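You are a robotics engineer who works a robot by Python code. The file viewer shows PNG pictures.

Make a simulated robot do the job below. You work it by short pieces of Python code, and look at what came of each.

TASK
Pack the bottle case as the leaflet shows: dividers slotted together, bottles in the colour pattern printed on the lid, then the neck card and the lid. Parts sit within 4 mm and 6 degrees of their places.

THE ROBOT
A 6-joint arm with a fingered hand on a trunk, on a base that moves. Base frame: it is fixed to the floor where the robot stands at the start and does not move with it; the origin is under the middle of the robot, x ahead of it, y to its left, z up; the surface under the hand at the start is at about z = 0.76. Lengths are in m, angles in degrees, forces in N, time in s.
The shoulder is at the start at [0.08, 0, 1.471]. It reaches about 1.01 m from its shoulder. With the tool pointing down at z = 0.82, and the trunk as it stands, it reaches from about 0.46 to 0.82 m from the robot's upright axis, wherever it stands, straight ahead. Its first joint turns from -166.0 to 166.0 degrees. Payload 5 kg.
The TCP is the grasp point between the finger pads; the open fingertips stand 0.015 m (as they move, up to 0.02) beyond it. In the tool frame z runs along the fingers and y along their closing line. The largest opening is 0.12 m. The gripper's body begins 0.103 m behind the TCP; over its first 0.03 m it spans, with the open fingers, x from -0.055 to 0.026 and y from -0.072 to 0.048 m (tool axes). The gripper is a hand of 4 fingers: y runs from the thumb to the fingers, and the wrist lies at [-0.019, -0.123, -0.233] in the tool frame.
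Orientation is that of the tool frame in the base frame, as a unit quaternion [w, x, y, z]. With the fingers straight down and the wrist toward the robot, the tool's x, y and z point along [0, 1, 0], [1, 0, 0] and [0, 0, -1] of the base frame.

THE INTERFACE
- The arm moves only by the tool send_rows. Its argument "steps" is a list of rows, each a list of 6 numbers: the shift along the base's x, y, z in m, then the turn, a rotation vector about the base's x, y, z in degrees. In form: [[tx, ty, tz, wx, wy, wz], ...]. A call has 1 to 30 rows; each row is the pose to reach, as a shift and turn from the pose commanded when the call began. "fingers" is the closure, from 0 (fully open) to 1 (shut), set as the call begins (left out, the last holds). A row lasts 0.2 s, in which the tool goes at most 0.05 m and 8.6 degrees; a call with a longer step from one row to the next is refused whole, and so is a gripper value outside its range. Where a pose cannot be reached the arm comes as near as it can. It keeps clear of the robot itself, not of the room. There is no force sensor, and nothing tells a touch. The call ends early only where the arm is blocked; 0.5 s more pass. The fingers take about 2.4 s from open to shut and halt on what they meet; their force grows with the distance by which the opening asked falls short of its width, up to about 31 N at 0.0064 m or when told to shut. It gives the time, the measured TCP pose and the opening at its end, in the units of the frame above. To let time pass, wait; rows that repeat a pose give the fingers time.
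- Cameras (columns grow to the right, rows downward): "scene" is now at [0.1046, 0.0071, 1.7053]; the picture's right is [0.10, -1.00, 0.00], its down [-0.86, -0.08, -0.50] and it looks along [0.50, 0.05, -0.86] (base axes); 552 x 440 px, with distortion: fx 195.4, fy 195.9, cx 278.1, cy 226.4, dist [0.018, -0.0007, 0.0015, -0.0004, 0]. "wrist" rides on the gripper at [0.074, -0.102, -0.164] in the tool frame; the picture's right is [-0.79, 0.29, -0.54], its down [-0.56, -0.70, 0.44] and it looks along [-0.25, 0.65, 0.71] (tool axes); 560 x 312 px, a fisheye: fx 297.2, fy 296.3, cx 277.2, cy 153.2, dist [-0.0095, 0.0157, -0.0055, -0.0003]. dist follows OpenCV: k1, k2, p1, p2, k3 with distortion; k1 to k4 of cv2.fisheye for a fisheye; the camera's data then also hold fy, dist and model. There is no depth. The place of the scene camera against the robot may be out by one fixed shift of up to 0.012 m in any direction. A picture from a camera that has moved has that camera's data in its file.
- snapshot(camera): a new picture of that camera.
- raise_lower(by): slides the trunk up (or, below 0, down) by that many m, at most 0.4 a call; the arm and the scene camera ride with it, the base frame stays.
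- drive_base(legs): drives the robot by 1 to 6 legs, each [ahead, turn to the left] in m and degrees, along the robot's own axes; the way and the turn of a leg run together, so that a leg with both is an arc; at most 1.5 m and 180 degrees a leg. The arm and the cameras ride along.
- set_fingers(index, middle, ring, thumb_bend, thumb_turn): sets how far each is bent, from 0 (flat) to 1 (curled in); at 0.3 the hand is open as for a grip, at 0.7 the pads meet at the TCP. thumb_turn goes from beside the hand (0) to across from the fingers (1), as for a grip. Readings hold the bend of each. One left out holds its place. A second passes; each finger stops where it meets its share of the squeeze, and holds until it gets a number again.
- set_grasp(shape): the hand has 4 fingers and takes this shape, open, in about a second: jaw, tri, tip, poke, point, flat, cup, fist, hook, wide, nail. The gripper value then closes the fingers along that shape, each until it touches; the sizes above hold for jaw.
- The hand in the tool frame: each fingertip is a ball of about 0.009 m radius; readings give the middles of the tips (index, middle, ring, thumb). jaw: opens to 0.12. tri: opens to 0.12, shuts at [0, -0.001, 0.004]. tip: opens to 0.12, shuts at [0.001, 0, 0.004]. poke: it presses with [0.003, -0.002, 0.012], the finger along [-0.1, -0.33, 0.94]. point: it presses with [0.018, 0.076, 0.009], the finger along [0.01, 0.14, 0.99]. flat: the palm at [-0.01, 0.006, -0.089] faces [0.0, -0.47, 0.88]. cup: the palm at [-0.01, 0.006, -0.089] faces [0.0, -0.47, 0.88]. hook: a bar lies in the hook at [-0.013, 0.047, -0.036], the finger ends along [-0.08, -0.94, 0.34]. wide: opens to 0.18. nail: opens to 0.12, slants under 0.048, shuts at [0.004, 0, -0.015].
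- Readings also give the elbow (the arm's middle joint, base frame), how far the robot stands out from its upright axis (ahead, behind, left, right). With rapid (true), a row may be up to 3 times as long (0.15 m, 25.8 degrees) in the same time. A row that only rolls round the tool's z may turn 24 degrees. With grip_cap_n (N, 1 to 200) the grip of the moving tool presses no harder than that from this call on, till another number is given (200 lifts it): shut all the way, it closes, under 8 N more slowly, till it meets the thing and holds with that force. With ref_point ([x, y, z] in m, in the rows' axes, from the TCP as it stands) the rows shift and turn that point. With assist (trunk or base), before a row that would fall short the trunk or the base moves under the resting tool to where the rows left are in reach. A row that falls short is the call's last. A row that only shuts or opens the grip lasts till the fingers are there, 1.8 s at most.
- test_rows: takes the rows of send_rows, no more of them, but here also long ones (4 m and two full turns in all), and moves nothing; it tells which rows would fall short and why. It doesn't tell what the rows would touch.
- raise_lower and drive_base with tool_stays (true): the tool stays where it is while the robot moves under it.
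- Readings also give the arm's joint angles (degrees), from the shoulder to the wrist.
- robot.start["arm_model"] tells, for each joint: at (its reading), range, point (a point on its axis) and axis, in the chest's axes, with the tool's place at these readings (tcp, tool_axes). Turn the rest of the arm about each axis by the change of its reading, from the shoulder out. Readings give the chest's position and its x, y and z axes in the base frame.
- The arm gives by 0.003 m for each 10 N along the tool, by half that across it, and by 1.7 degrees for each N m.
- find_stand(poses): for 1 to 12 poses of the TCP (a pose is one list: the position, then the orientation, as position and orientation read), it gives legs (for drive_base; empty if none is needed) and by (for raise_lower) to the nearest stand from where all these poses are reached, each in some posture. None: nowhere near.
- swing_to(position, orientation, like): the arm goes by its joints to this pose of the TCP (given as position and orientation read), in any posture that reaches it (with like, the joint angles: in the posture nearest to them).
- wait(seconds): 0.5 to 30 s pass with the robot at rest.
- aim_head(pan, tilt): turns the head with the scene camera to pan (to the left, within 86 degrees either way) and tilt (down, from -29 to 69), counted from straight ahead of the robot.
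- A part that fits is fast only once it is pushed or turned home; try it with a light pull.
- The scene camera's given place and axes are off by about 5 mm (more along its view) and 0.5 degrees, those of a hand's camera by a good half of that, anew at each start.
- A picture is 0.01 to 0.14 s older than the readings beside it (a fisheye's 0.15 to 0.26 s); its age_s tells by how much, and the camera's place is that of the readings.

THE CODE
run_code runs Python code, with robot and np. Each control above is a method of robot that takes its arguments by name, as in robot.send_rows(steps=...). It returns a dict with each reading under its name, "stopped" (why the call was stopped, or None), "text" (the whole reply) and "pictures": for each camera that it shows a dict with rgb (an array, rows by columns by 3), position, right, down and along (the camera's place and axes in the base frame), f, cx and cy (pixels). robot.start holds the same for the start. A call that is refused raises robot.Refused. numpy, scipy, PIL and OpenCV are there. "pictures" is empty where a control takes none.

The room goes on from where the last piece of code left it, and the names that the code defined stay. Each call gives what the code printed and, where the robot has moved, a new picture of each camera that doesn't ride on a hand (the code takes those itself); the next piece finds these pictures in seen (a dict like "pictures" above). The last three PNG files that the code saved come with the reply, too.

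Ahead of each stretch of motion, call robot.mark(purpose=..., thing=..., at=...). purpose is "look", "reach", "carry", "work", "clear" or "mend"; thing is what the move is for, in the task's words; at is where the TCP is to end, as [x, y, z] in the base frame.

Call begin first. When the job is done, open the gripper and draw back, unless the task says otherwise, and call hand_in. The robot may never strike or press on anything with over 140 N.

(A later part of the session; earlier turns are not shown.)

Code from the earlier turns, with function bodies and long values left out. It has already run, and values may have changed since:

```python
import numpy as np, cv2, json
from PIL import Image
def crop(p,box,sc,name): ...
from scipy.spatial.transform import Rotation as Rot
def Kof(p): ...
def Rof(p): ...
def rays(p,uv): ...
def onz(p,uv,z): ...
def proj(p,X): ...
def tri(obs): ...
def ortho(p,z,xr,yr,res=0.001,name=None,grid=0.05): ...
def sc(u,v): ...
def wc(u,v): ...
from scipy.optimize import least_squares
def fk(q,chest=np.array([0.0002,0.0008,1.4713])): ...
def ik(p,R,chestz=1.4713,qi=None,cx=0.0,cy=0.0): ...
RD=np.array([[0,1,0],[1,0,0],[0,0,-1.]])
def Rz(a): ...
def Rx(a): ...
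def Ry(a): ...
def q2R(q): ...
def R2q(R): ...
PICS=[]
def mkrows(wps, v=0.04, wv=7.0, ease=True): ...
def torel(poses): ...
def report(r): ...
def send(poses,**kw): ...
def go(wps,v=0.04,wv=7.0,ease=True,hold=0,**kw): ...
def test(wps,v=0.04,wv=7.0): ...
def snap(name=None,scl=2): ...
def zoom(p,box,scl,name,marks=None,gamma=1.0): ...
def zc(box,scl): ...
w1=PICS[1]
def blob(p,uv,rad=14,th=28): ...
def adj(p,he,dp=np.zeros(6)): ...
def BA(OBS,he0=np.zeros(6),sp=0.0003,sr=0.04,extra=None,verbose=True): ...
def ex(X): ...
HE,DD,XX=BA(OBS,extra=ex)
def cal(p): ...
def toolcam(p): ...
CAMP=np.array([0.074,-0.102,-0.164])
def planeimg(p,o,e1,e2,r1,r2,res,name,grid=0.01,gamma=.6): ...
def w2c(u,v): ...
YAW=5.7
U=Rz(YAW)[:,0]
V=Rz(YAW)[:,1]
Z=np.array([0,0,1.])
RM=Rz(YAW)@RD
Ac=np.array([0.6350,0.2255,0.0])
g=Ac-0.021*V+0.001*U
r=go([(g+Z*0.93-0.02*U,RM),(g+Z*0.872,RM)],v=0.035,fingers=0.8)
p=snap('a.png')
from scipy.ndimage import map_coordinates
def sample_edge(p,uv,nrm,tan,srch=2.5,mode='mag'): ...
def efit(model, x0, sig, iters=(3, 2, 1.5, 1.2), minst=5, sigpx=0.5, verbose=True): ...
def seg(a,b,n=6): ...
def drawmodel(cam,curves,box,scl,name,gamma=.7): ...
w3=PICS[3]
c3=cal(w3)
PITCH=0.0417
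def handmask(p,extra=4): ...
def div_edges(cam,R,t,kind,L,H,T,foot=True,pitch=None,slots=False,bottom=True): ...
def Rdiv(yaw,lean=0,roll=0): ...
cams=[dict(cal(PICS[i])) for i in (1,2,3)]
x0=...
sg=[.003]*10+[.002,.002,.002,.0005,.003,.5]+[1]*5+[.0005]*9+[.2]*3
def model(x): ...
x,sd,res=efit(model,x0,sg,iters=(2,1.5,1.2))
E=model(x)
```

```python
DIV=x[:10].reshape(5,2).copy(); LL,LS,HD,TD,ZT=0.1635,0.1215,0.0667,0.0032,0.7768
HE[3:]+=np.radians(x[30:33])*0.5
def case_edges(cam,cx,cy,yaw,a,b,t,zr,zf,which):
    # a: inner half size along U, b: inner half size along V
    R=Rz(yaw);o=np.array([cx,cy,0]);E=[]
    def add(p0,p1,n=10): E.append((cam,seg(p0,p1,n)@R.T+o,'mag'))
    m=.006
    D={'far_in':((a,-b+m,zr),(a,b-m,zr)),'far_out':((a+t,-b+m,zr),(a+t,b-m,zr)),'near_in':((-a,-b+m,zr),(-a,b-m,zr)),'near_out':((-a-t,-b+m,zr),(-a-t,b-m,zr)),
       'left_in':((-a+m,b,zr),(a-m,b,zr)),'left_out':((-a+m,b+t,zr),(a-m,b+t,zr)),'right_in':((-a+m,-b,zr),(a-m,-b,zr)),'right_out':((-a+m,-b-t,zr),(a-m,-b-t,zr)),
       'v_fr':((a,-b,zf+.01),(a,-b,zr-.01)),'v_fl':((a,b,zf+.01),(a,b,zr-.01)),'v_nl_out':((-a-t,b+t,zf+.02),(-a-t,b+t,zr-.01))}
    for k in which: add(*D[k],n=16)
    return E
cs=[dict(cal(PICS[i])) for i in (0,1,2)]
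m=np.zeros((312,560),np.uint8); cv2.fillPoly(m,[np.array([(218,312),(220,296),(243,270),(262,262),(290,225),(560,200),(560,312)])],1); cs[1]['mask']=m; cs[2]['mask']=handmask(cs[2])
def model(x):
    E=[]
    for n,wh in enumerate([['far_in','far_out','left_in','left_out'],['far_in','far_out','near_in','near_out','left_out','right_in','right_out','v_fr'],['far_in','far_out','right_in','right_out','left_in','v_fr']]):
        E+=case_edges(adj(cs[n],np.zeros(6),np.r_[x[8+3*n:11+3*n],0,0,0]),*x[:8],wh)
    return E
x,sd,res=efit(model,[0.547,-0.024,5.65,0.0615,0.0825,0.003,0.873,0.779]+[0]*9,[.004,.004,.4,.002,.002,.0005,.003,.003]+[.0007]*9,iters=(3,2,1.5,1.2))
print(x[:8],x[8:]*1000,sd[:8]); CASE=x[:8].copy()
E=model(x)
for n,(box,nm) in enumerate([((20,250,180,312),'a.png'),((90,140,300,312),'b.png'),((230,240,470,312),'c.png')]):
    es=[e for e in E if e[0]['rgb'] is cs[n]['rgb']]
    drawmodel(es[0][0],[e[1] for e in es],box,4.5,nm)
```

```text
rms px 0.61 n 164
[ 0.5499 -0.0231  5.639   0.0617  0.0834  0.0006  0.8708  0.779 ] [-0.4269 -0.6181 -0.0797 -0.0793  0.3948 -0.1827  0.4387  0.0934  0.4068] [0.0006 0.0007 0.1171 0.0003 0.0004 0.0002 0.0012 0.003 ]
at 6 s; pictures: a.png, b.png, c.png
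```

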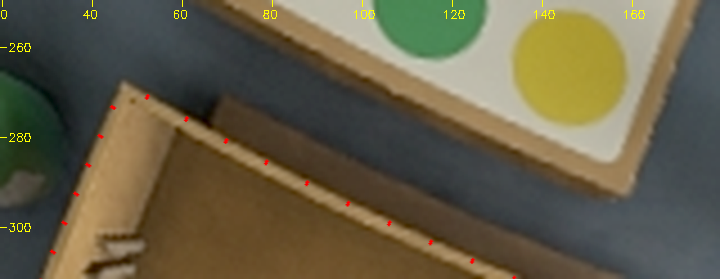

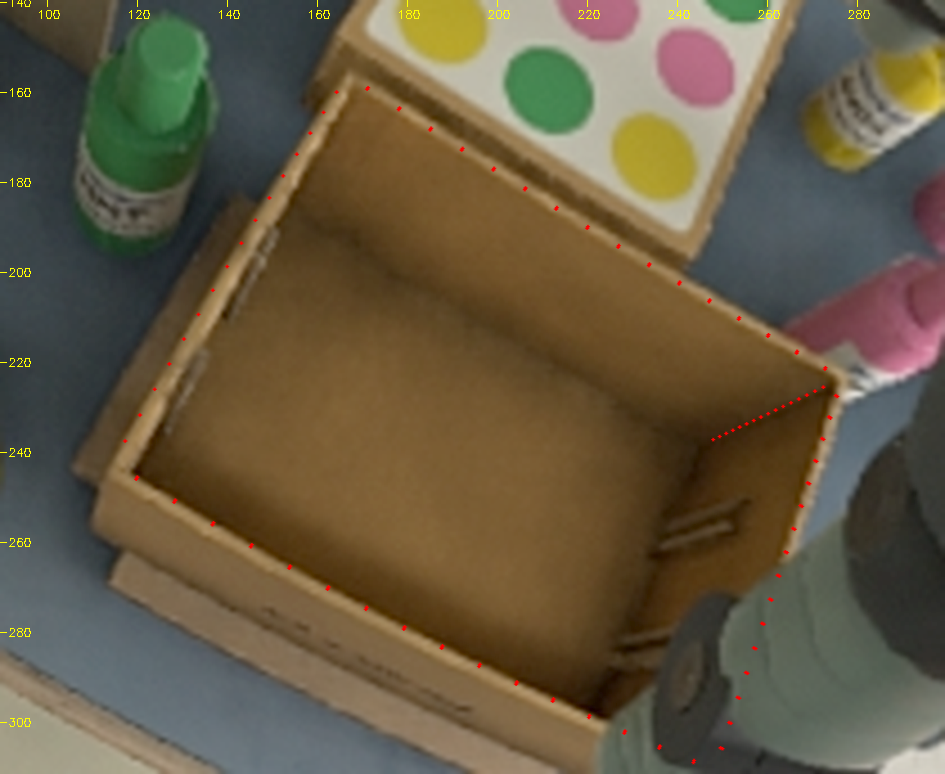

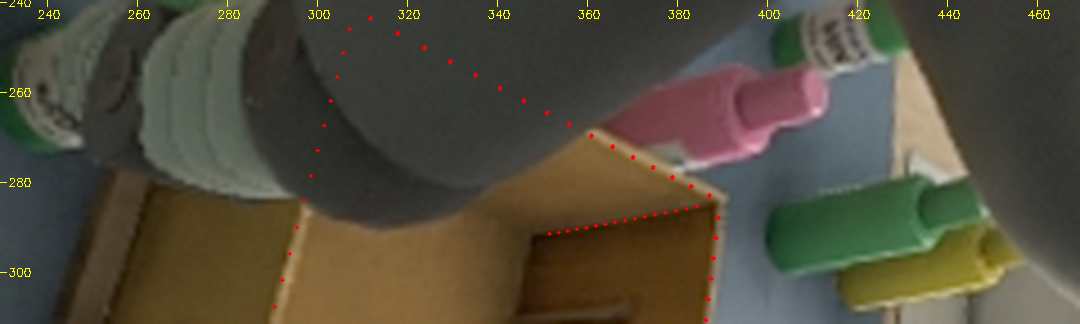

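```python
def pol(cam,P,vec,wts=(1,1,1)):
    uv=proj(cam,P[[0,-1]]); t=uv[1]-uv[0]; n=np.array([t[1],-t[0]]); mid=P[len(P)//2]
    d=proj(cam,mid+np.array(vec)*1e-3)[0]-proj(cam,mid)[0]
    w_=np.array(wts,float); return w_/np.linalg.norm(w_)*np.sign(n@d)
def case_edges(cam,cx,cy,yaw,a,b,t,zr,zf,which):
    R=Rz(yaw);o=np.array([cx,cy,0]);E=[];m=.006
    D={'far_in':((a,-b+m,zr),(a,b-m,zr),(1,0,0)),'far_out':((a+t,-b+m,zr),(a+t,b-m,zr),(-1,0,0)),'near_in':((-a,-b+m,zr),(-a,b-m,zr),(-1,0,0)),'near_out':((-a-t,-b+m,zr),(-a-t,b-m,zr),(1,0,0)),
       'left_in':((-a+m,b,zr),(a-m,b,zr),(0,1,0)),'left_out':((-a+m,b+t,zr),(a-m,b+t,zr),(0,-1,0)),'right_in':((-a+m,-b,zr),(a-m,-b,zr),(0,-1,0)),'right_out':((-a+m,-b-t,zr),(a-m,-b-t,zr),(0,1,0)),
       'v_fr':((a,-b,zf+.01),(a,-b,zr-.01),None),'v_fl':((a,b,zf+.01),(a,b,zr-.01),None)}
    for k in which:
        p0,p1,vec=D[k]; P=seg(p0,p1,20)@R.T+o
        E.append((cam,P,'mag' if vec is None else pol(cam,P,R@np.array(vec,float),(1,.7,.3))))
    return E
x,sd,res=efit(model,[0.549,-0.023,5.65,0.0615,0.0825,0.003,0.872,0.779]+[0]*9,[.004,.004,.4,.002,.002,.0005,.003,.003]+[.0007]*9,iters=(2,1.5,1.2))
print(x[:8],x[8:]*1000,sd[:8]); CASE=x[:8].copy()
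print([np.round(r_.mean(),2) if len(r_) else None for r_ in res])
E=model(x)
es=[e for e in E if e[0]['rgb'] is cs[1]['rgb']]
drawmodel(es[0][0],[e[1] for e in es],(90,140,300,312),4.5,'a.png')
Cc=np.array([x[0],x[1],0])
planeimg(es[0][0],Cc-V*(x[4]-0.002)+Z*0.779,-U,-Z,(-.07,.07),(-.1,.01),.0002,'b.png');
planeimg(cs[0],Cc+V*(x[4]-0.002)+Z*0.779,U,-Z,(-.07,.07),(-.1,.01),.0002,'c.png');
```

```text
rms px 0.21 n 195
[ 0.5492 -0.0244  5.8265  0.0612  0.082   0.0032  0.8718  0.779 ] [ 0.4647  0.073   0.0214 -0.1923  0.3512 -0.0861 -0.2159 -0.3975  0.0739] [0.0005 0.0006 0.0849 0.0002 0.0003 0.0001 0.0011 0.003 ]
[np.float64(0.13), np.float64(-0.14), np.float64(0.29), np.float64(-0.07), np.float64(-0.12), np.float64(0.06), np.float64(-0.11), np.float64(0.12), np.float64(0.02), np.float64(0.01), np.float64(0.37), np.float64(-0.15), np.float64(-0.25), np.float64(0.11), np.float64(-0.28), np.float64(0.42), np.float64(-0.05), np.float64(-0.06)]
at 6 s; pictures: a.png, b.png, c.png
```

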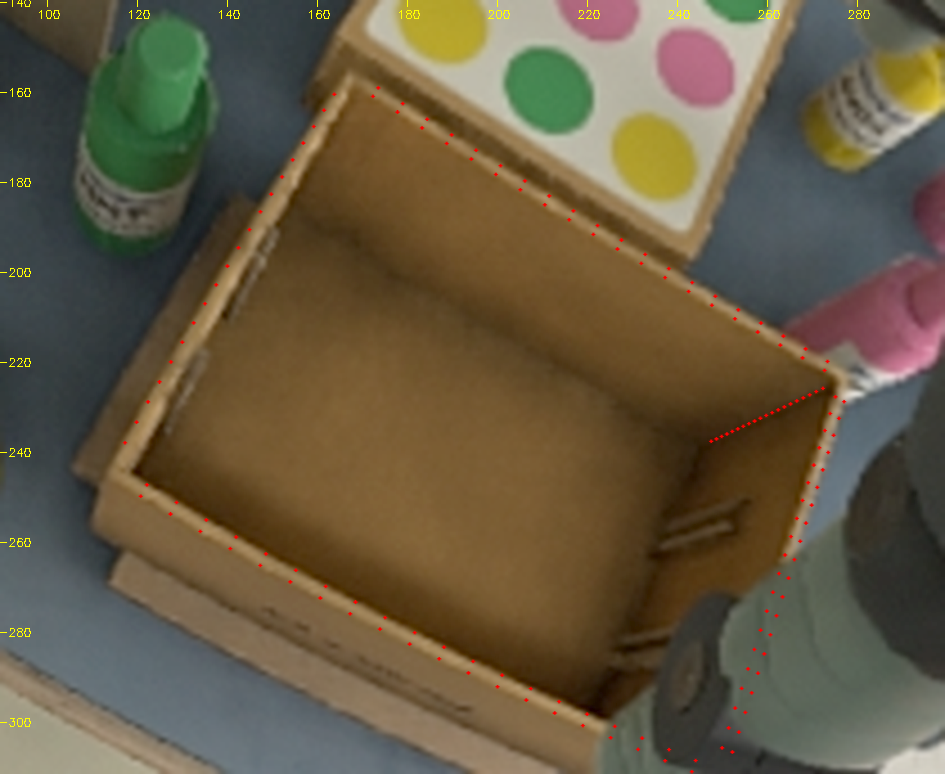

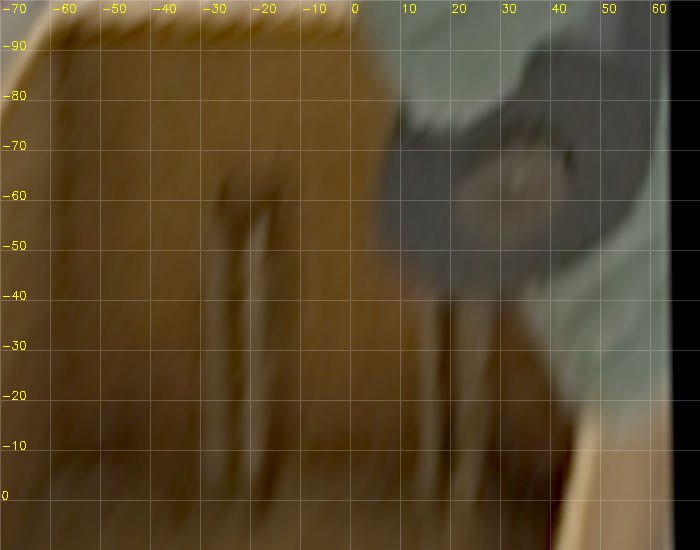

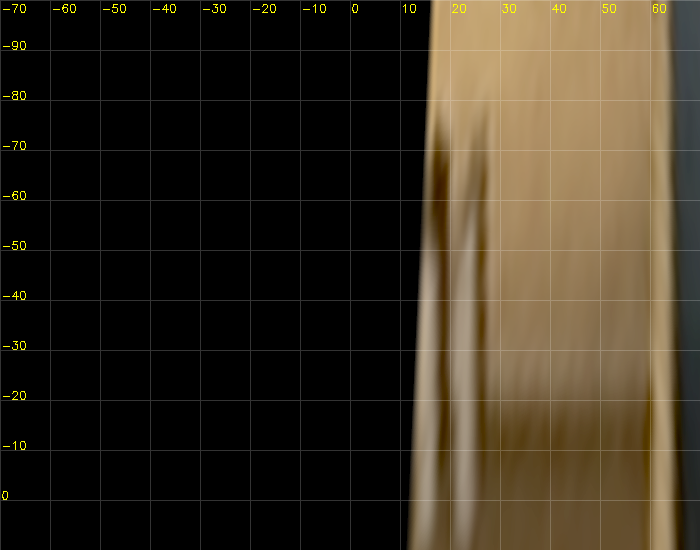

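```python
g=np.r_[DIV[0],0]-0.021*V+0.001*U
robot.mark(purpose='reach',thing='long divider',at=list(g+Z*0.839))
r=go([(g+Z*0.839,RM)],v=0.02)
p=snap('a.png')
r=go([(g+Z*0.839,RM)],fingers=1.0,grip_cap_n=10)
print(r['fingertips'],r['bend'])
p=snap('b.png')
```

```text
t 7.3 p [0.6356 0.203  0.8376] err mm [-1.9 -1.1 -1.4] deg [ 0.08 -0.08 -0.02] open 0.0243 stopped None
pic 4
t 9.2 p [0.6355 0.2029 0.8376] err mm [-2.  -1.2 -1.4] deg [ 0.17 -0.15 -0.02] open 0.0003 stopped None
[[0.0113, 0.0072, 0.0051], [-0.0119, 0.0073, 0.0039], [-0.0327, -0.0079, -0.0717], [0.0001, -0.0098, 0.0036]] [0.7, 0.7, 0.99, 0.69, 1.0]
pic 5
at 9 s; pictures: scene, a.png, b.png
```

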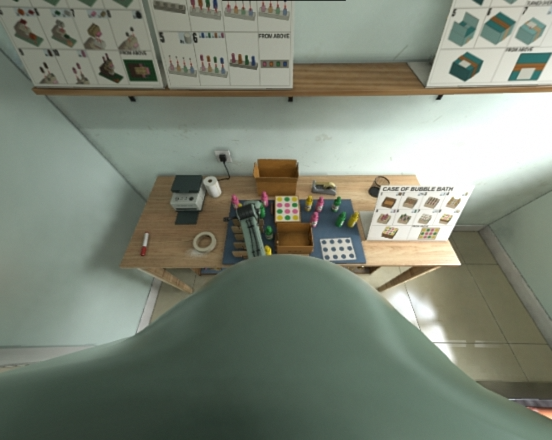

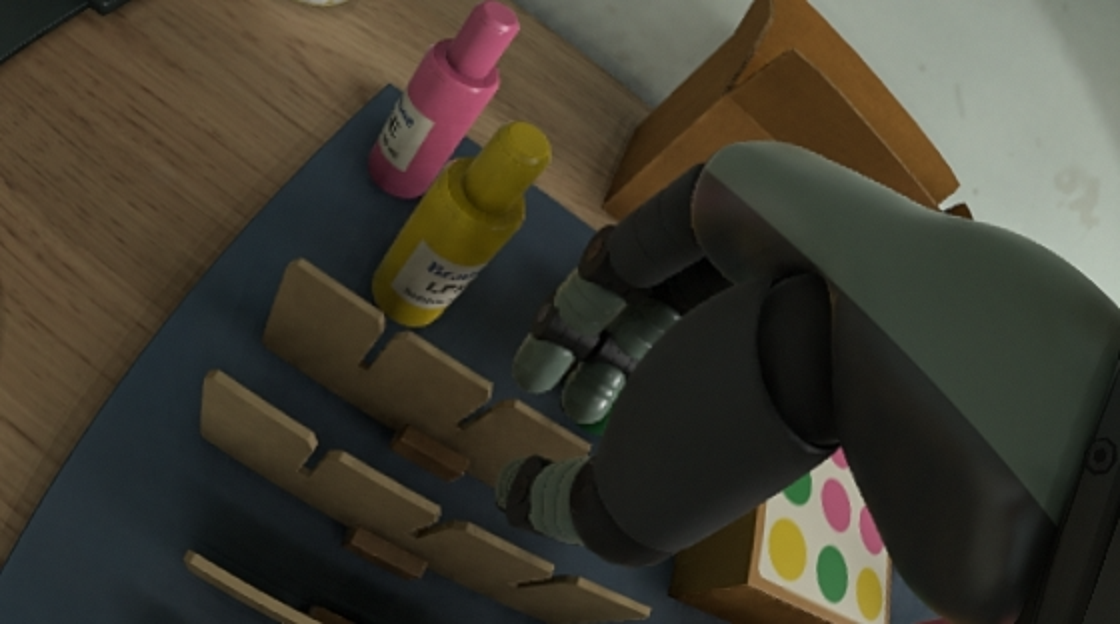

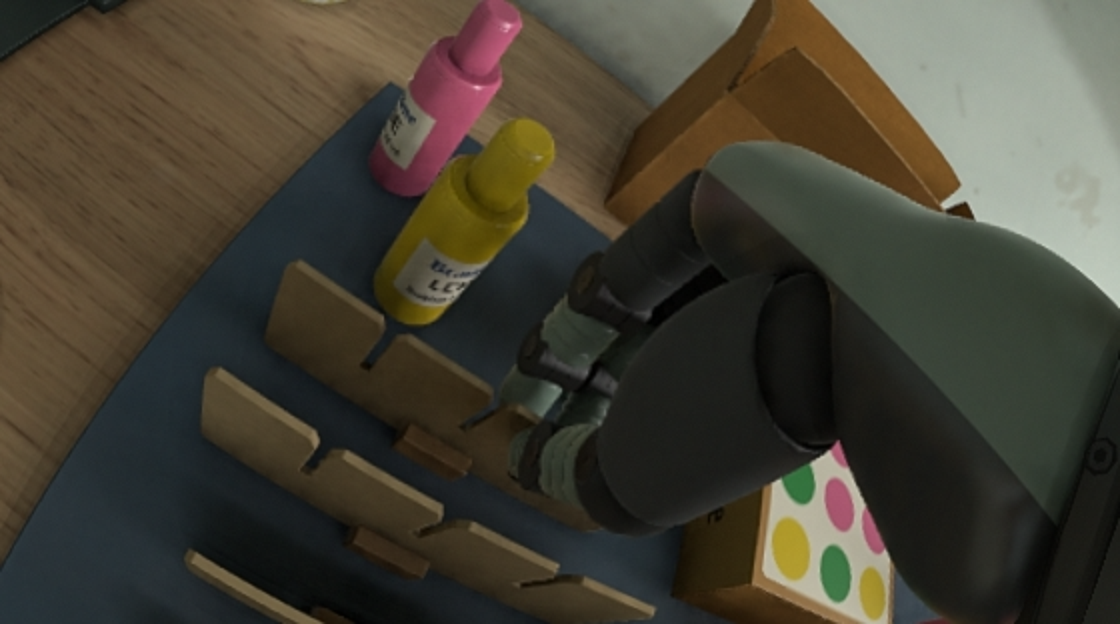

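```python
import time
pa=robot.snapshot(camera='wrist')['pictures']['wrist']
def shift(a,b,box=(20,20,240,110)):
    f=lambda p:cv2.cvtColor(p['rgb'],cv2.COLOR_RGB2GRAY)[box[1]:box[3],box[0]:box[2]].astype(np.float32)
    W=np.eye(2,3,dtype=np.float32); cv2.findTransformECC(f(a),f(b),W,cv2.MOTION_TRANSLATION); return W[:,2]
print(shift(PICS[4],PICS[5]),shift(PICS[5],pa),pa['position'],PICS[5]['position'],PICS[4]['position'],pa['age_s'])
Cc=np.array([CASE[0],CASE[1],0]); 
tgt=Cc+U*PITCH/2-0.021*V+0.001*U
robot.mark(purpose='carry',thing='long divider',at=list(tgt+Z*0.86))
r=go([(g+Z*0.862,RM)],v=0.012)
p=snap('a.png')
```

```text
[ 0.9112 -0.9091] [-0.0036  0.004 ] [0.5275 0.2657 1.0012] [0.5275 0.2657 1.0012] [0.5277 0.2658 1.0013] 0.192
t 10.2 p [0.6363 0.2019 0.8607] err mm [-1.2 -2.2 -1.3] deg [ 0.17 -0.15 -0.02] open 0.0003 stopped None
pic 6
at 10 s; pictures: scene, a.png
```

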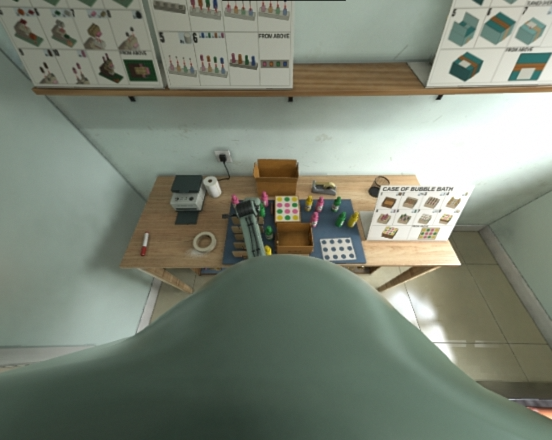

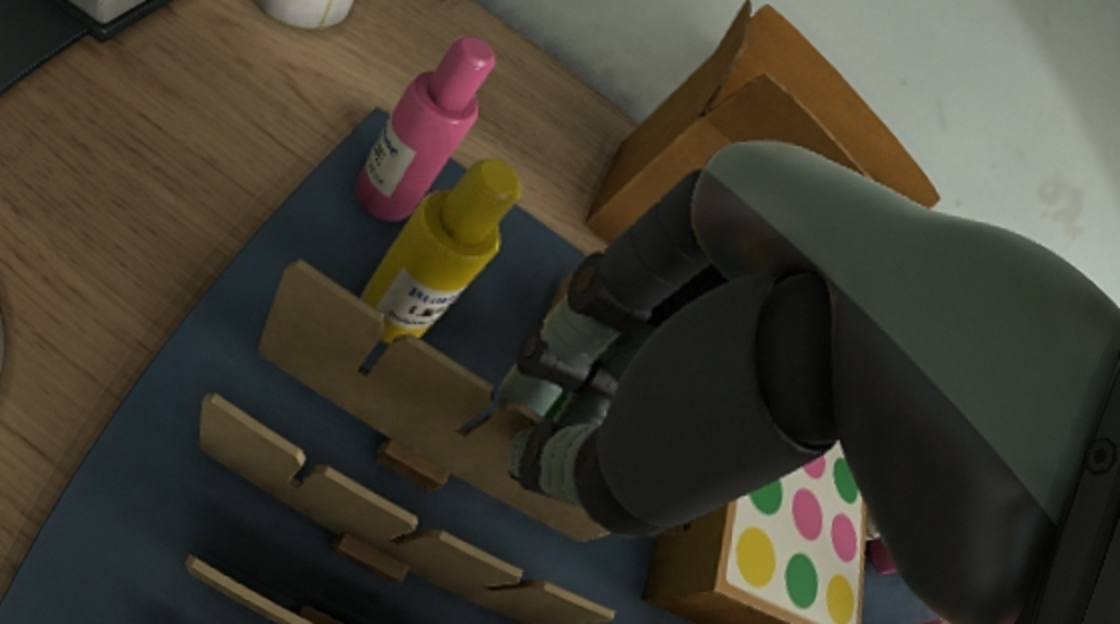

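```python
r=go([(g+Z*0.945,RM),(g+Z*0.968-0.025*V-0.008*U,RM),(tgt+Z*0.968+0.03*V,RM),(tgt+Z*0.948,RM)],v=0.035)
pa=snap(); time.sleep(0.6); pb=snap('a.png')
print(shift(pa,pb),pa['position'],pb['position'])
```

```text
t 13.0 p [ 0.5724 -0.0441  0.9473] err mm [-0.6 -1.  -0.7] deg [ 0.25 -0.07  0.05] open 0.0006 stopped None
pic 7
pic 8
[0.0064 0.0021] [0.463  0.0184 1.1089] [0.463  0.0184 1.1089]
at 13 s; pictures: scene, a.png
```

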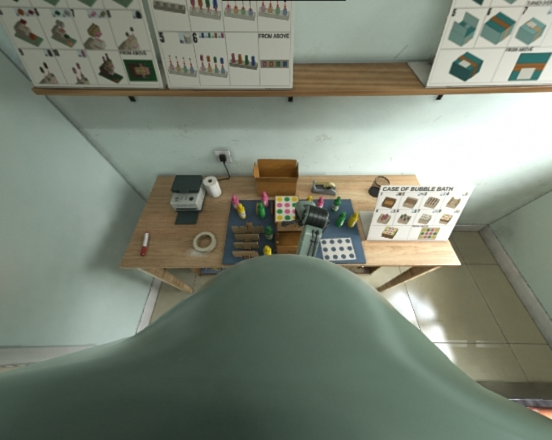

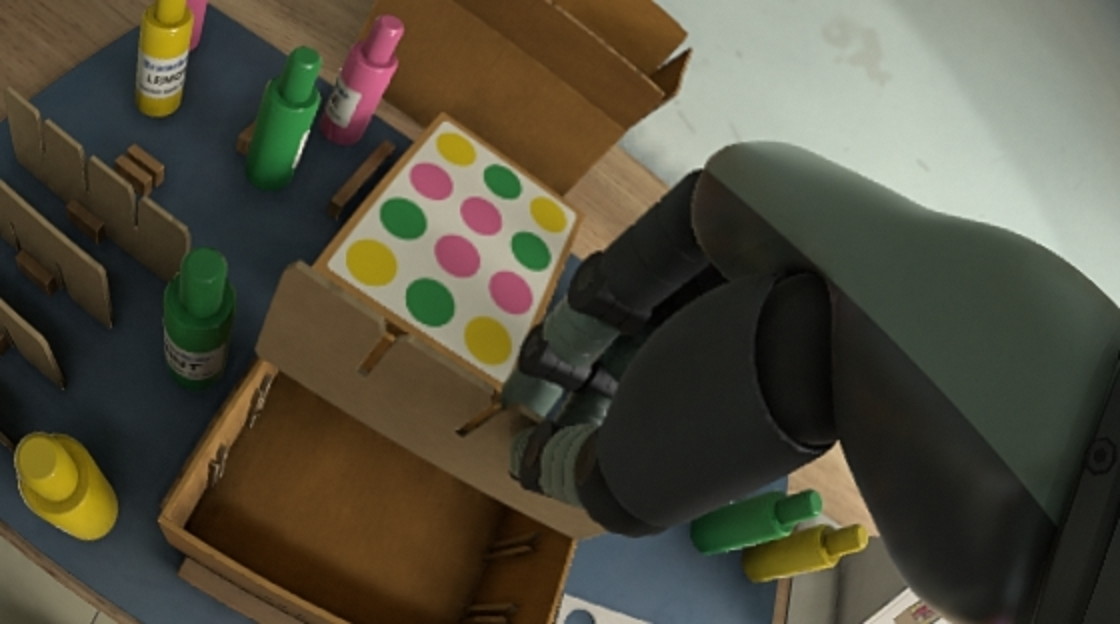

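```python
w8=PICS[8]
zoom(w8,(70,120,320,312),4.5,'a.png',gamma=.6)
zoom(w8,(110,120,210,220),10,'b.png',gamma=.6)
zoom(w8,(230,230,320,312),10,'c.png',gamma=.6)
```

```text
at 13 s; pictures: a.png, b.png, c.png
```

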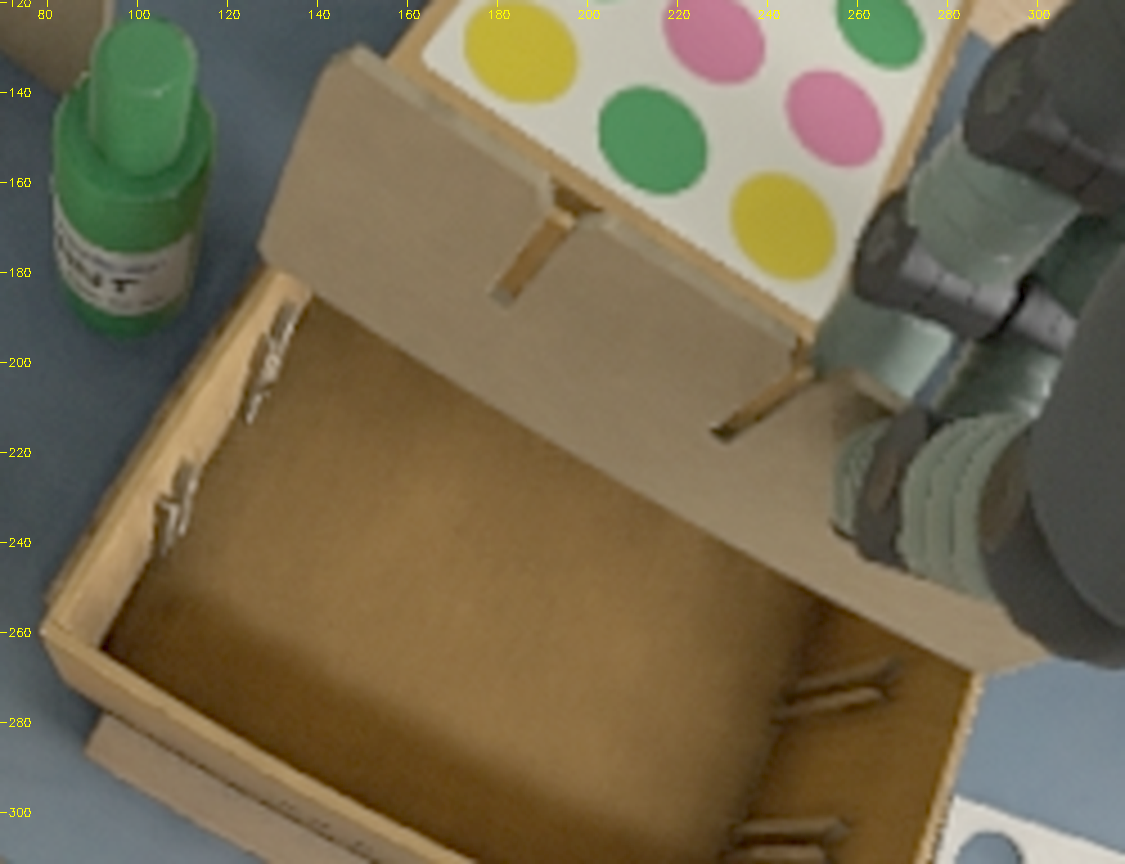

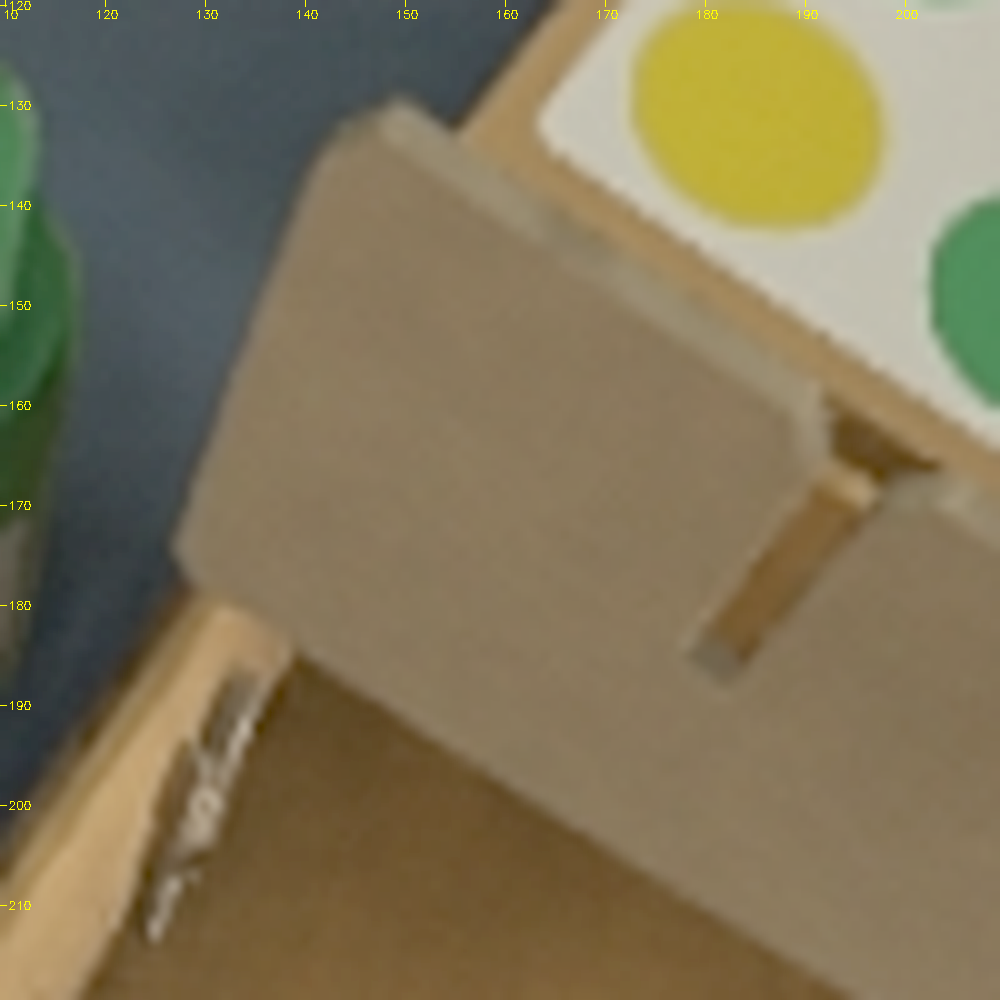

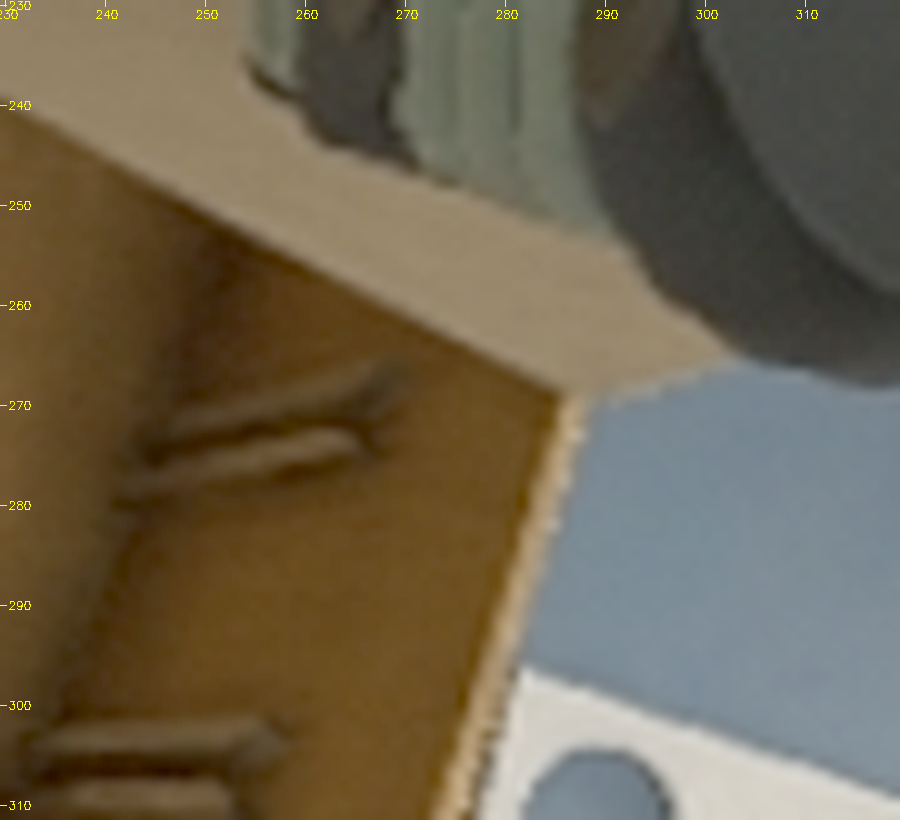

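```python
def closedmask():
    m=np.zeros((312,560),np.uint8)
    cv2.fillPoly(m,[np.array([(248,200),(257,180),(262,166),(284,135),(345,80),(360,68),(560,130),(560,312),(440,312),(420,228),(335,266),(310,270),(290,256),(252,240),(252,218),(262,208)])],1)
    return cv2.dilate(m,np.ones((5,5),np.uint8))
def slot_edges(cam,R,t,kind,H,T,w=0.004):
    c=R.T@(cam['position']-t); f=np.sign(c[1]); E=[]
    for a in ([-PITCH,0,PITCH] if kind=='long' else [-PITCH/2,PITCH/2]):
        for sg in (1,-1):
            b=-f*T/2 if sg*(c[0]-a)<-w/2 else f*T/2   # wall at a+sg*w/2 is seen if the camera is on the other side
            lo,hi=(H/2+.008,H-.012) if kind=='long' else (.012,H/2-.004)
            if abs(c[0]-a)/abs(c[1])<0.45: E.append((cam,seg((a+sg*w/2,b,lo),(a+sg*w/2,b,hi),5)@R.T+t,'mag'))
    return E
def held_pose(x,kind):
    # tool frame: pinch pivot at height hp on the divider; a = tool x, b = -tool y, c = -tool z
    R=np.array([[1,0,0],[0,-1,0],[0,0,-1.]])@Rot.from_euler('zxy',x[3:6],degrees=True).as_matrix()
    return R,np.array(x[:3])-R@np.array([0,0,HD])
def fit_held(p,kind,x0,sig=(.003,.0008,.003,2,5,2),name=None,box=(70,120,320,312),iters=(4,3,2,1.5,1.2),extra_mask=None,bottom=True):
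    cam=toolcam(p); cam['mask']=closedmask()
    if extra_mask is not None: cam['mask']=cam['mask']|extra_mask
    def model(x):
        R,t=held_pose(x,kind)
        return div_edges(cam,R,t,kind,LL if kind=='long' else LS,HD,TD,foot=False,bottom=bottom)+slot_edges(cam,R,t,kind,HD,TD)
    x,sd,res=efit(model,x0,sig,iters=iters)
    print('held: top centre mm',x[:3]*1000,'yaw lean roll',x[3:],'sd',sd[:3]*1000,sd[3:])
    if name: drawmodel(cam,[e[1] for e in model(x)],box,4.5,name,gamma=.6)
    return x
h5=fit_held(PICS[5],'long',[0.0225,-0.0005,-0.005,0,0,0],sig=(.003,.003,.003,1,1,.5),iters=(3,2,1.5,1.2))
h6=fit_held(PICS[6],'long',list(h5[:3])+[0,3,0],name='a.png')
h8=fit_held(PICS[8],'long',h6,name='b.png')
```

```text
rms px 0.28 n 40
held: top centre mm [21.7393 -2.8486 -9.0405] yaw lean roll [-0.2735  0.2408  0.1781] sd [0.1779 0.7047 1.1373] [0.2266 0.2518 0.3656]
rms px 0.52 n 40
held: top centre mm [21.8848 -2.2429 -7.6042] yaw lean roll [-0.2613  4.446   0.4668] sd [0.1774 0.418  0.9228] [0.0056 0.0237 0.0056]
rms px 0.74 n 50
held: top centre mm [21.8848 -2.2429 -7.6042] yaw lean roll [-0.2613  4.446   0.4668] sd [0.0083 0.5204 1.0237] [0.246  0.0138 0.4533]
at 13 s; pictures: a.png, b.png
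```

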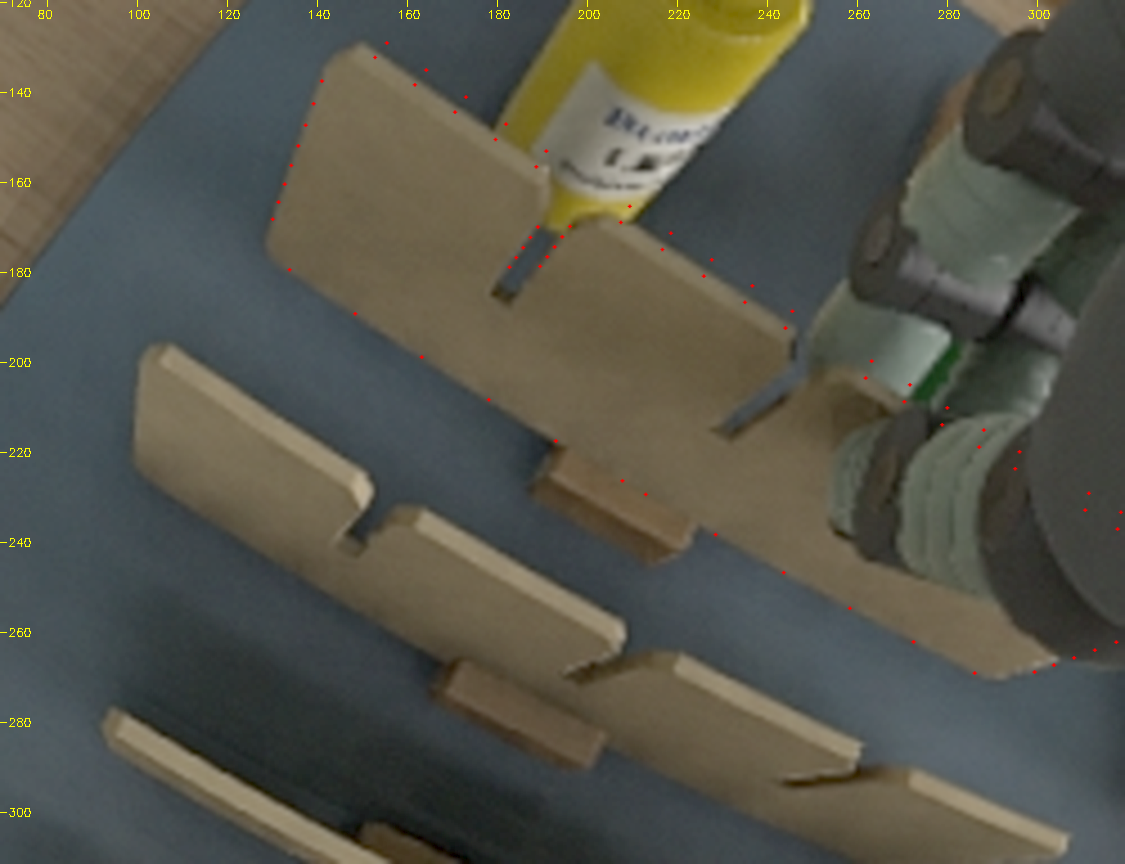

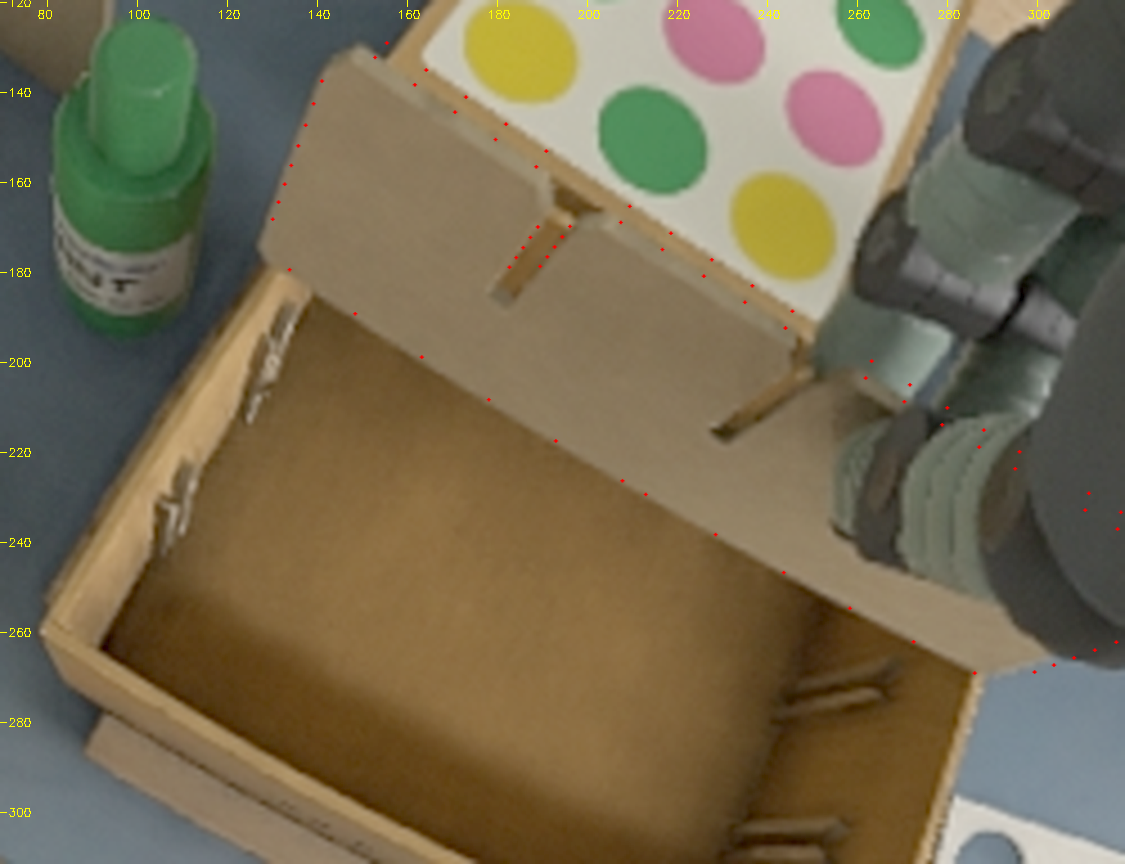

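```python
def efit(model,x0,sig,iters=(3,2,1.5,1.2),minst=5,sigpx=0.5,verbose=True,extra=None,xs=None):
    x0=np.array(x0,float); sig=np.array(sig,float); x=x0.copy() if xs is None else np.array(xs,float)
    for s_ in iters:
        M=[]; REF['lock']=False; REF['d']={}
        E0=model(x); REF['lock']=True
        for cam,P,mode in E0:
            uv=proj(cam,P); tan=np.gradient(uv,axis=0); tan/=np.linalg.norm(tan,axis=1,keepdims=True)+1e-12; nrm=np.c_[tan[:,1],-tan[:,0]]
            m,st=sample_edge(cam,uv,nrm,tan,s_,mode); ok=st>minst
            if 'mask' in cam: ok&=map_coordinates(cam['mask'],[uv[:,1],uv[:,0]],order=0,mode='nearest')==0
            M.append((m,nrm,ok))
        def resid(xx):
            REF['i']=0; E=model(xx); out=[]; i=0
            while i<len(E):
                j=i
                while j<len(E) and E[j][0] is E[i][0]: j+=1
                uv=proj(E[i][0],np.vstack([e[1] for e in E[i:j]])); k=0
                for e,(m,n,ok) in zip(E[i:j],M[i:j]):
                    out.append((((uv[k:k+len(m)]-m)*n).sum(1))[ok]); k+=len(m)
                i=j
            return out
        def f(z):
            xx=x0+z*sig
            return np.concatenate([np.concatenate(resid(xx))/sigpx,z]+([extra(xx)] if extra else []))
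        r=least_squares(f,(x-x0)/sig,loss='soft_l1',max_nfev=15); x=x0+r.x*sig
    res=resid(x); REF['lock']=False
    sd=np.sqrt(np.diag(np.linalg.inv(r.jac.T@r.jac)))*sig
    if verbose: print('rms px %.2f n %d'%(np.sqrt(np.mean(np.concatenate(res)**2)),len(np.concatenate(res))))
    return x,sd,res
REF={'lock':False,'d':{},'i':0}
def frozen(v):
    if not REF['lock']:
        REF['d'][len(REF['d'])]=v; return v
    v=REF['d'][REF['i']]; REF['i']+=1; return v
def pol(cam,P,vec,wts=(1,1,1)):
    if REF['lock']: return None
    uv=proj(cam,P[[0,-1]]); t=uv[1]-uv[0]; n=np.array([t[1],-t[0]]); mid=P[len(P)//2]
    d=proj(cam,mid+np.array(vec)*1e-3)[0]-proj(cam,mid)[0]
    w_=np.array(wts,float); return w_/np.linalg.norm(w_)*np.sign(n@d)
def div_edges(cam,R,t,kind,L,H,T,foot=True,pitch=None,slots=True,bottom=True,w=0.004,back=True,ends=(1,-1)):
    pitch=pitch or PITCH
    c=frozen(R.T@(cam['position']-t)); f=np.sign(c[1]); E=[]
    def add(p0,p1,n=5,vec=None):
        P=seg(p0,p1,n)@R.T+t; E.append((cam,P,'mag' if vec is None else pol(cam,P,R@np.array(vec,float))))
    if kind=='long':
        cuts=[-L/2+.006,-pitch-.007,-pitch+.007,-.007,.007,pitch-.007,pitch+.007,L/2-.006]
        tops=[(cuts[i],cuts[i+1]) for i in range(0,8,2)]; bots=[(-L/2+.006,-.026),(.026,L/2-.006)] if foot else [(-L/2+.006,0),(0.005,L/2-.006)]
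    else:
        tops=[(-L/2+.006,-.02),(-.015,.015),(.02,L/2-.006)]; bots=[(-L/2+.006,-pitch/2-.008),(pitch/2+.008,L/2-.006)]+([] if foot else [(-.012,.012)])
    for a,b in tops:
        if back: add((a,-f*T/2,H),(b,-f*T/2,H))
        add((a,f*T/2,H),(b,f*T/2,H),vec=(0,-f,0))
    if abs(c[1])>0.04:
        if bottom:
            for a,b in bots: add((a,f*T/2,0),(b,f*T/2,0),7)
        for sg in ends:
            b=-f*T/2 if sg*c[0]>L/2 else f*T/2
            add((sg*L/2,b,0.012 if bottom else 0.035),(sg*L/2,b,H-.012),8)
        if slots:
          for a in ([-pitch,0,pitch] if kind=='long' else [-pitch/2,pitch/2]):
            if abs(c[0]-a)/abs(c[1])<0.3 and np.linalg.norm(c)<0.29:
              for sg in (1,-1):
                b=-f*T/2 if sg*(c[0]-a)<-w/2 else f*T/2
                lo,hi=(H/2+.009,H-.012) if kind=='long' else (.012,H/2-.004)
                add((a+sg*w/2,b,lo),(a+sg*w/2,b,hi),5)
    return E
# lid dots in all pictures
DOT3=np.array([XX['dot%d'%i] for i in range(12)])
def dot_edges(cam,c,r=0.0155,n=16):
    th=np.linspace(0,2*np.pi,n,endpoint=False); return (cam,c+r*np.c_[np.cos(th),np.sin(th),0*th],'mag')
def lid_dots(cx,cy,yaw,z,pitch):
    return np.array([np.array([cx,cy,z])+Rz(yaw)@np.array([(1.5-i)*pitch,(1-j)*pitch,0]) for i in range(4) for j in range(3)])
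use=[0,1,2,3,4,6,8]
RAW={i:dict(PICS[i]) for i in use}
for i in use: RAW[i]['mask']=closedmask() if i>=5 else handmask(RAW[i])
RAW[0]['mask']=np.zeros((312,560),np.uint8); RAW[1]['mask']=cs[1]['mask'].copy(); cv2.circle(RAW[1]['mask'],(122,170),22,1,-1)
cv2.circle(RAW[8]['mask'],(100,150),24,1,-1); cv2.fillPoly(RAW[8]['mask'],[np.array([(124,175),(140,130),(150,126),(260,198),(310,270),(286,273)])],1)
dv={1:[0,1,2,3,4],2:[0,1,2,3,4],3:[0,1,2],4:[0,1,2],6:[1,2],8:[1,2,3],0:[]}
cw={0:['far_in','far_out','left_in','left_out'],1:['far_in','far_out','near_in','near_out','left_out','right_in','right_out','v_fr'],2:['far_in','far_out','right_in','right_out','left_in'],8:['near_in','near_out','right_in','right_out','left_out']}
dw={0:range(12),1:range(12),3:[5,7,8,9,10,11],4:[7,8,9,10,11],6:[7,8,9,10,11],8:range(12),2:[]}
names='x0 y0 sp LL LS H T zt yaw pitch cx cy cyaw a b t zr lx ly lyaw lz rd'.split()
x0=[0.6344,0.2249,0.046,0.163,0.1215,0.0667,0.003,0.7768,5.7,0.0417,0.5492,-0.0244,5.7,0.0612,0.082,0.003,0.8718,DOT3[:,0].mean(),DOT3[:,1].mean(),5.7,0.8305,0.0155]
sg=[.003,.003,.001,.002,.002,.002,.0005,.003,.5,.001,.003,.003,.5,.002,.002,.0005,.003,.003,.003,.5,.003,.001]
x0=x0+[0]*5+list(HE[3:])+[0]*(6*len(use)); sg=sg+[.5]*5+[.005]*3+[.0007,.0007,.0007,.001,.001,.001]*len(use)
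def model(x):
    g_=dict(zip(names,x)); E=[]
    for n,i in enumerate(use):
        cam=adj(RAW[i],np.r_[0,0,0,x[27:30]],x[30+6*n:36+6*n])
        for k in dv[i]:
            E+=div_edges(cam,Rdiv(g_['yaw'],x[22+k]),np.array([g_['x0'],g_['y0'],g_['zt']])-k*g_['sp']*Rz(g_['yaw'])[:,0],'long' if k<2 else 'short',g_['LL'] if k<2 else g_['LS'],g_['H'],g_['T'],pitch=g_['pitch'])
        if i in cw: E+=case_edges(cam,g_['cx'],g_['cy'],g_['cyaw'],g_['a'],g_['b'],g_['t'],g_['zr'],0.779,cw[i])
        D=lid_dots(g_['lx'],g_['ly'],g_['lyaw'],g_['lz'],g_['pitch'])
        for k in dw[i]: E.append(dot_edges(cam,D[k],g_['rd']))
    return E
t_=time.time()
x,sd,res=efit(model,x0,sg,iters=(2.5,1.5,1.2))
for k,a,b in zip(names,x,sd): print(k,round(a,4),round(b,4))
print(x[22:27],np.degrees(x[27:30]))
for n,i in enumerate(use):
    p=PICS[i]; cam=adj(p,np.r_[0,0,0,x[27:30]],x[30+6*n:36+6*n])
    print(i,x[30+6*n:33+6*n]*1000,np.degrees(x[33+6*n:36+6*n]),'cam vs cmd',(cam['position']-p['cp']-p['cR']@CAMP)*1000)
print(time.time()-t_); GX=x.copy()
```

```text
rms px 0.17 n 1988
x0 0.6334 0.0006
y0 0.2237 0.0005
sp 0.0459 0.0001
LL 0.1632 0.0004
LS 0.1211 0.0004
H 0.0663 0.0005
T 0.0031 0.0
zt 0.7776 0.0009
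yaw 5.7835 0.1308
pitch 0.0419 0.0001
cx 0.5494 0.0007
cy -0.0258 0.0006
cyaw 5.8496 0.1463
a 0.0614 0.0002
b 0.0823 0.0002
t 0.0031 0.0001
zr 0.8713 0.0007
lx 0.7322 0.0008
ly 0.0216 0.0007
lyaw 5.8136 0.1346
lz 0.8285 0.0008
rd 0.0159 0.0
[-0.1059 -0.0827 -0.028  -0.0143 -0.0127] [-0.3419  0.2244  0.4367]
0 [ 0.6568 -0.1189 -0.4579] [-0.0091 -0.0078 -0.0409] cam vs cmd [-1.7432 -1.0189 -1.7579]
1 [-0.4729 -0.1982 -0.2276] [ 0.0044 -0.02   -0.0302] cam vs cmd [-2.2115  0.2733 -3.2276]
2 [-0.0472 -0.8894 -1.5769] [-0.0738  0.0976  0.0224] cam vs cmd [ 0.2142 -1.6179 -1.4769]
3 [-0.4995  0.2623  0.5681] [-0.0295  0.1542  0.0209] cam vs cmd [-0.4349 -1.5444 -1.1319]
4 [0.6781 0.0086 1.8353] [-0.0024 -0.0294  0.0143] cam vs cmd [-0.2417 -1.7936  0.1353]
6 [ 0.3363  0.1134 -0.626 ] [ 0.0188 -0.0313 -0.0277] cam vs cmd [-0.6835 -1.7887 -2.626 ]
8 [-0.5712  3.2962  3.3726] [ 0.1807 -0.0236  0.0415] cam vs cmd [-1.7042  1.3316  0.2726]
27.27566623687744
at 13 s; pictures: none, as the robot has not moved
```

```python
E=model(GX); es=[e for e in E if e[0]['rgb'] is RAW[8]['rgb']]
drawmodel(es[0][0],[e[1] for e in es],(0,30,300,312),3.5,'a.png',gamma=.6)
def withlens(p,l):
    q=dict(p); q['f']=p['f']*(1+l[0]); q['fy']=p['fy']*(1+l[0]+l[4]); q['cx']=p['cx']+l[1]; q['cy']=p['cy']+l[2]; q['dist']=p['dist']+np.array([l[3],0,0,0]); return q
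def model2(x):
    g_=dict(zip(names,x)); E=[]
    for n,i in enumerate(use):
        cam=adj(withlens(RAW[i],x[-5:]),np.r_[0,0,0,x[27:30]],x[30+6*n:36+6*n])
        for k in dv[i]:
            E+=div_edges(cam,Rdiv(g_['yaw'],x[22+k]),np.array([g_['x0'],g_['y0'],g_['zt']])-k*g_['sp']*Rz(g_['yaw'])[:,0],'long' if k<2 else 'short',g_['LL'] if k<2 else g_['LS'],g_['H'],g_['T'],pitch=g_['pitch'])
        if i in cw: E+=case_edges(cam,g_['cx'],g_['cy'],g_['cyaw'],g_['a'],g_['b'],g_['t'],g_['zr'],0.779,cw[i])
        D=lid_dots(g_['lx'],g_['ly'],g_['lyaw'],g_['lz'],g_['pitch'])
        for k in dw[i]: E.append(dot_edges(cam,D[k],g_['rd']))
    return E
x,sd,res=efit(model2,x0+[0]*5,sg+[.01,2,2,.01,.002],iters=(1.5,1.2),xs=list(GX)+[0]*5)
print([(k,round(a,4)) for k,a in zip(names,x)])
print(x[22:27],np.degrees(x[27:30]),x[-5:],sd[-5:])
for n,i in enumerate(use):
    p=PICS[i]; cam=adj(p,np.r_[0,0,0,x[27:30]],x[30+6*n:36+6*n])
    print(i,x[30+6*n:33+6*n]*1000,np.degrees(x[33+6*n:36+6*n]),'cam vs cmd',(cam['position']-p['cp']-p['cR']@CAMP)*1000)
```

```text
rms px 0.15 n 1989
[('x0', np.float64(0.6334)), ('y0', np.float64(0.2239)), ('sp', np.float64(0.0459)), ('LL', np.float64(0.1632)), ('LS', np.float64(0.1212)), ('H', np.float64(0.0662)), ('T', np.float64(0.0031)), ('zt', np.float64(0.778)), ('yaw', np.float64(5.7913)), ('pitch', np.float64(0.0419)), ('cx', np.float64(0.5496)), ('cy', np.float64(-0.0257)), ('cyaw', np.float64(5.923)), ('a', np.float64(0.0614)), ('b', np.float64(0.0823)), ('t', np.float64(0.0031)), ('zr', np.float64(0.8715)), ('lx', np.float64(0.7324)), ('ly', np.float64(0.0218)), ('lyaw', np.float64(5.8454)), ('lz', np.float64(0.8288)), ('rd', np.float64(0.0159))]
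[-0.1439 -0.1046 -0.042  -0.0407 -0.0513] [-0.479   0.1441  0.4331] [-0.0002 -0.4081  0.989  -0.001   0.0001] [0.0024 0.9204 0.7604 0.0016 0.0011]
0 [ 0.6533 -0.2148 -0.5213] [-0.0105 -0.012  -0.016 ] cam vs cmd [-1.7467 -1.1148 -1.8213]
1 [-0.5125 -0.2008 -0.3375] [-0.0254 -0.027  -0.0104] cam vs cmd [-2.2511  0.2707 -3.3375]
2 [-0.062  -1.0341 -1.4783] [-0.0603  0.1126  0.0211] cam vs cmd [ 0.1994 -1.7626 -1.3783]
3 [-0.488   0.2843  0.6613] [-0.0186  0.1648  0.0099] cam vs cmd [-0.4235 -1.5224 -1.0387]
4 [0.6812 0.0503 1.9692] [ 0.0146 -0.0224 -0.0001] cam vs cmd [-0.2385 -1.7519  0.2692]
6 [ 0.3401  0.149  -0.5624] [ 0.0281 -0.0263 -0.0409] cam vs cmd [-0.6797 -1.7531 -2.5624]
8 [-0.5533  3.7828  3.4762] [ 0.0837 -0.0178  0.0372] cam vs cmd [-1.6863  1.8182  0.3762]
at 13 s; pictures: a.png
```

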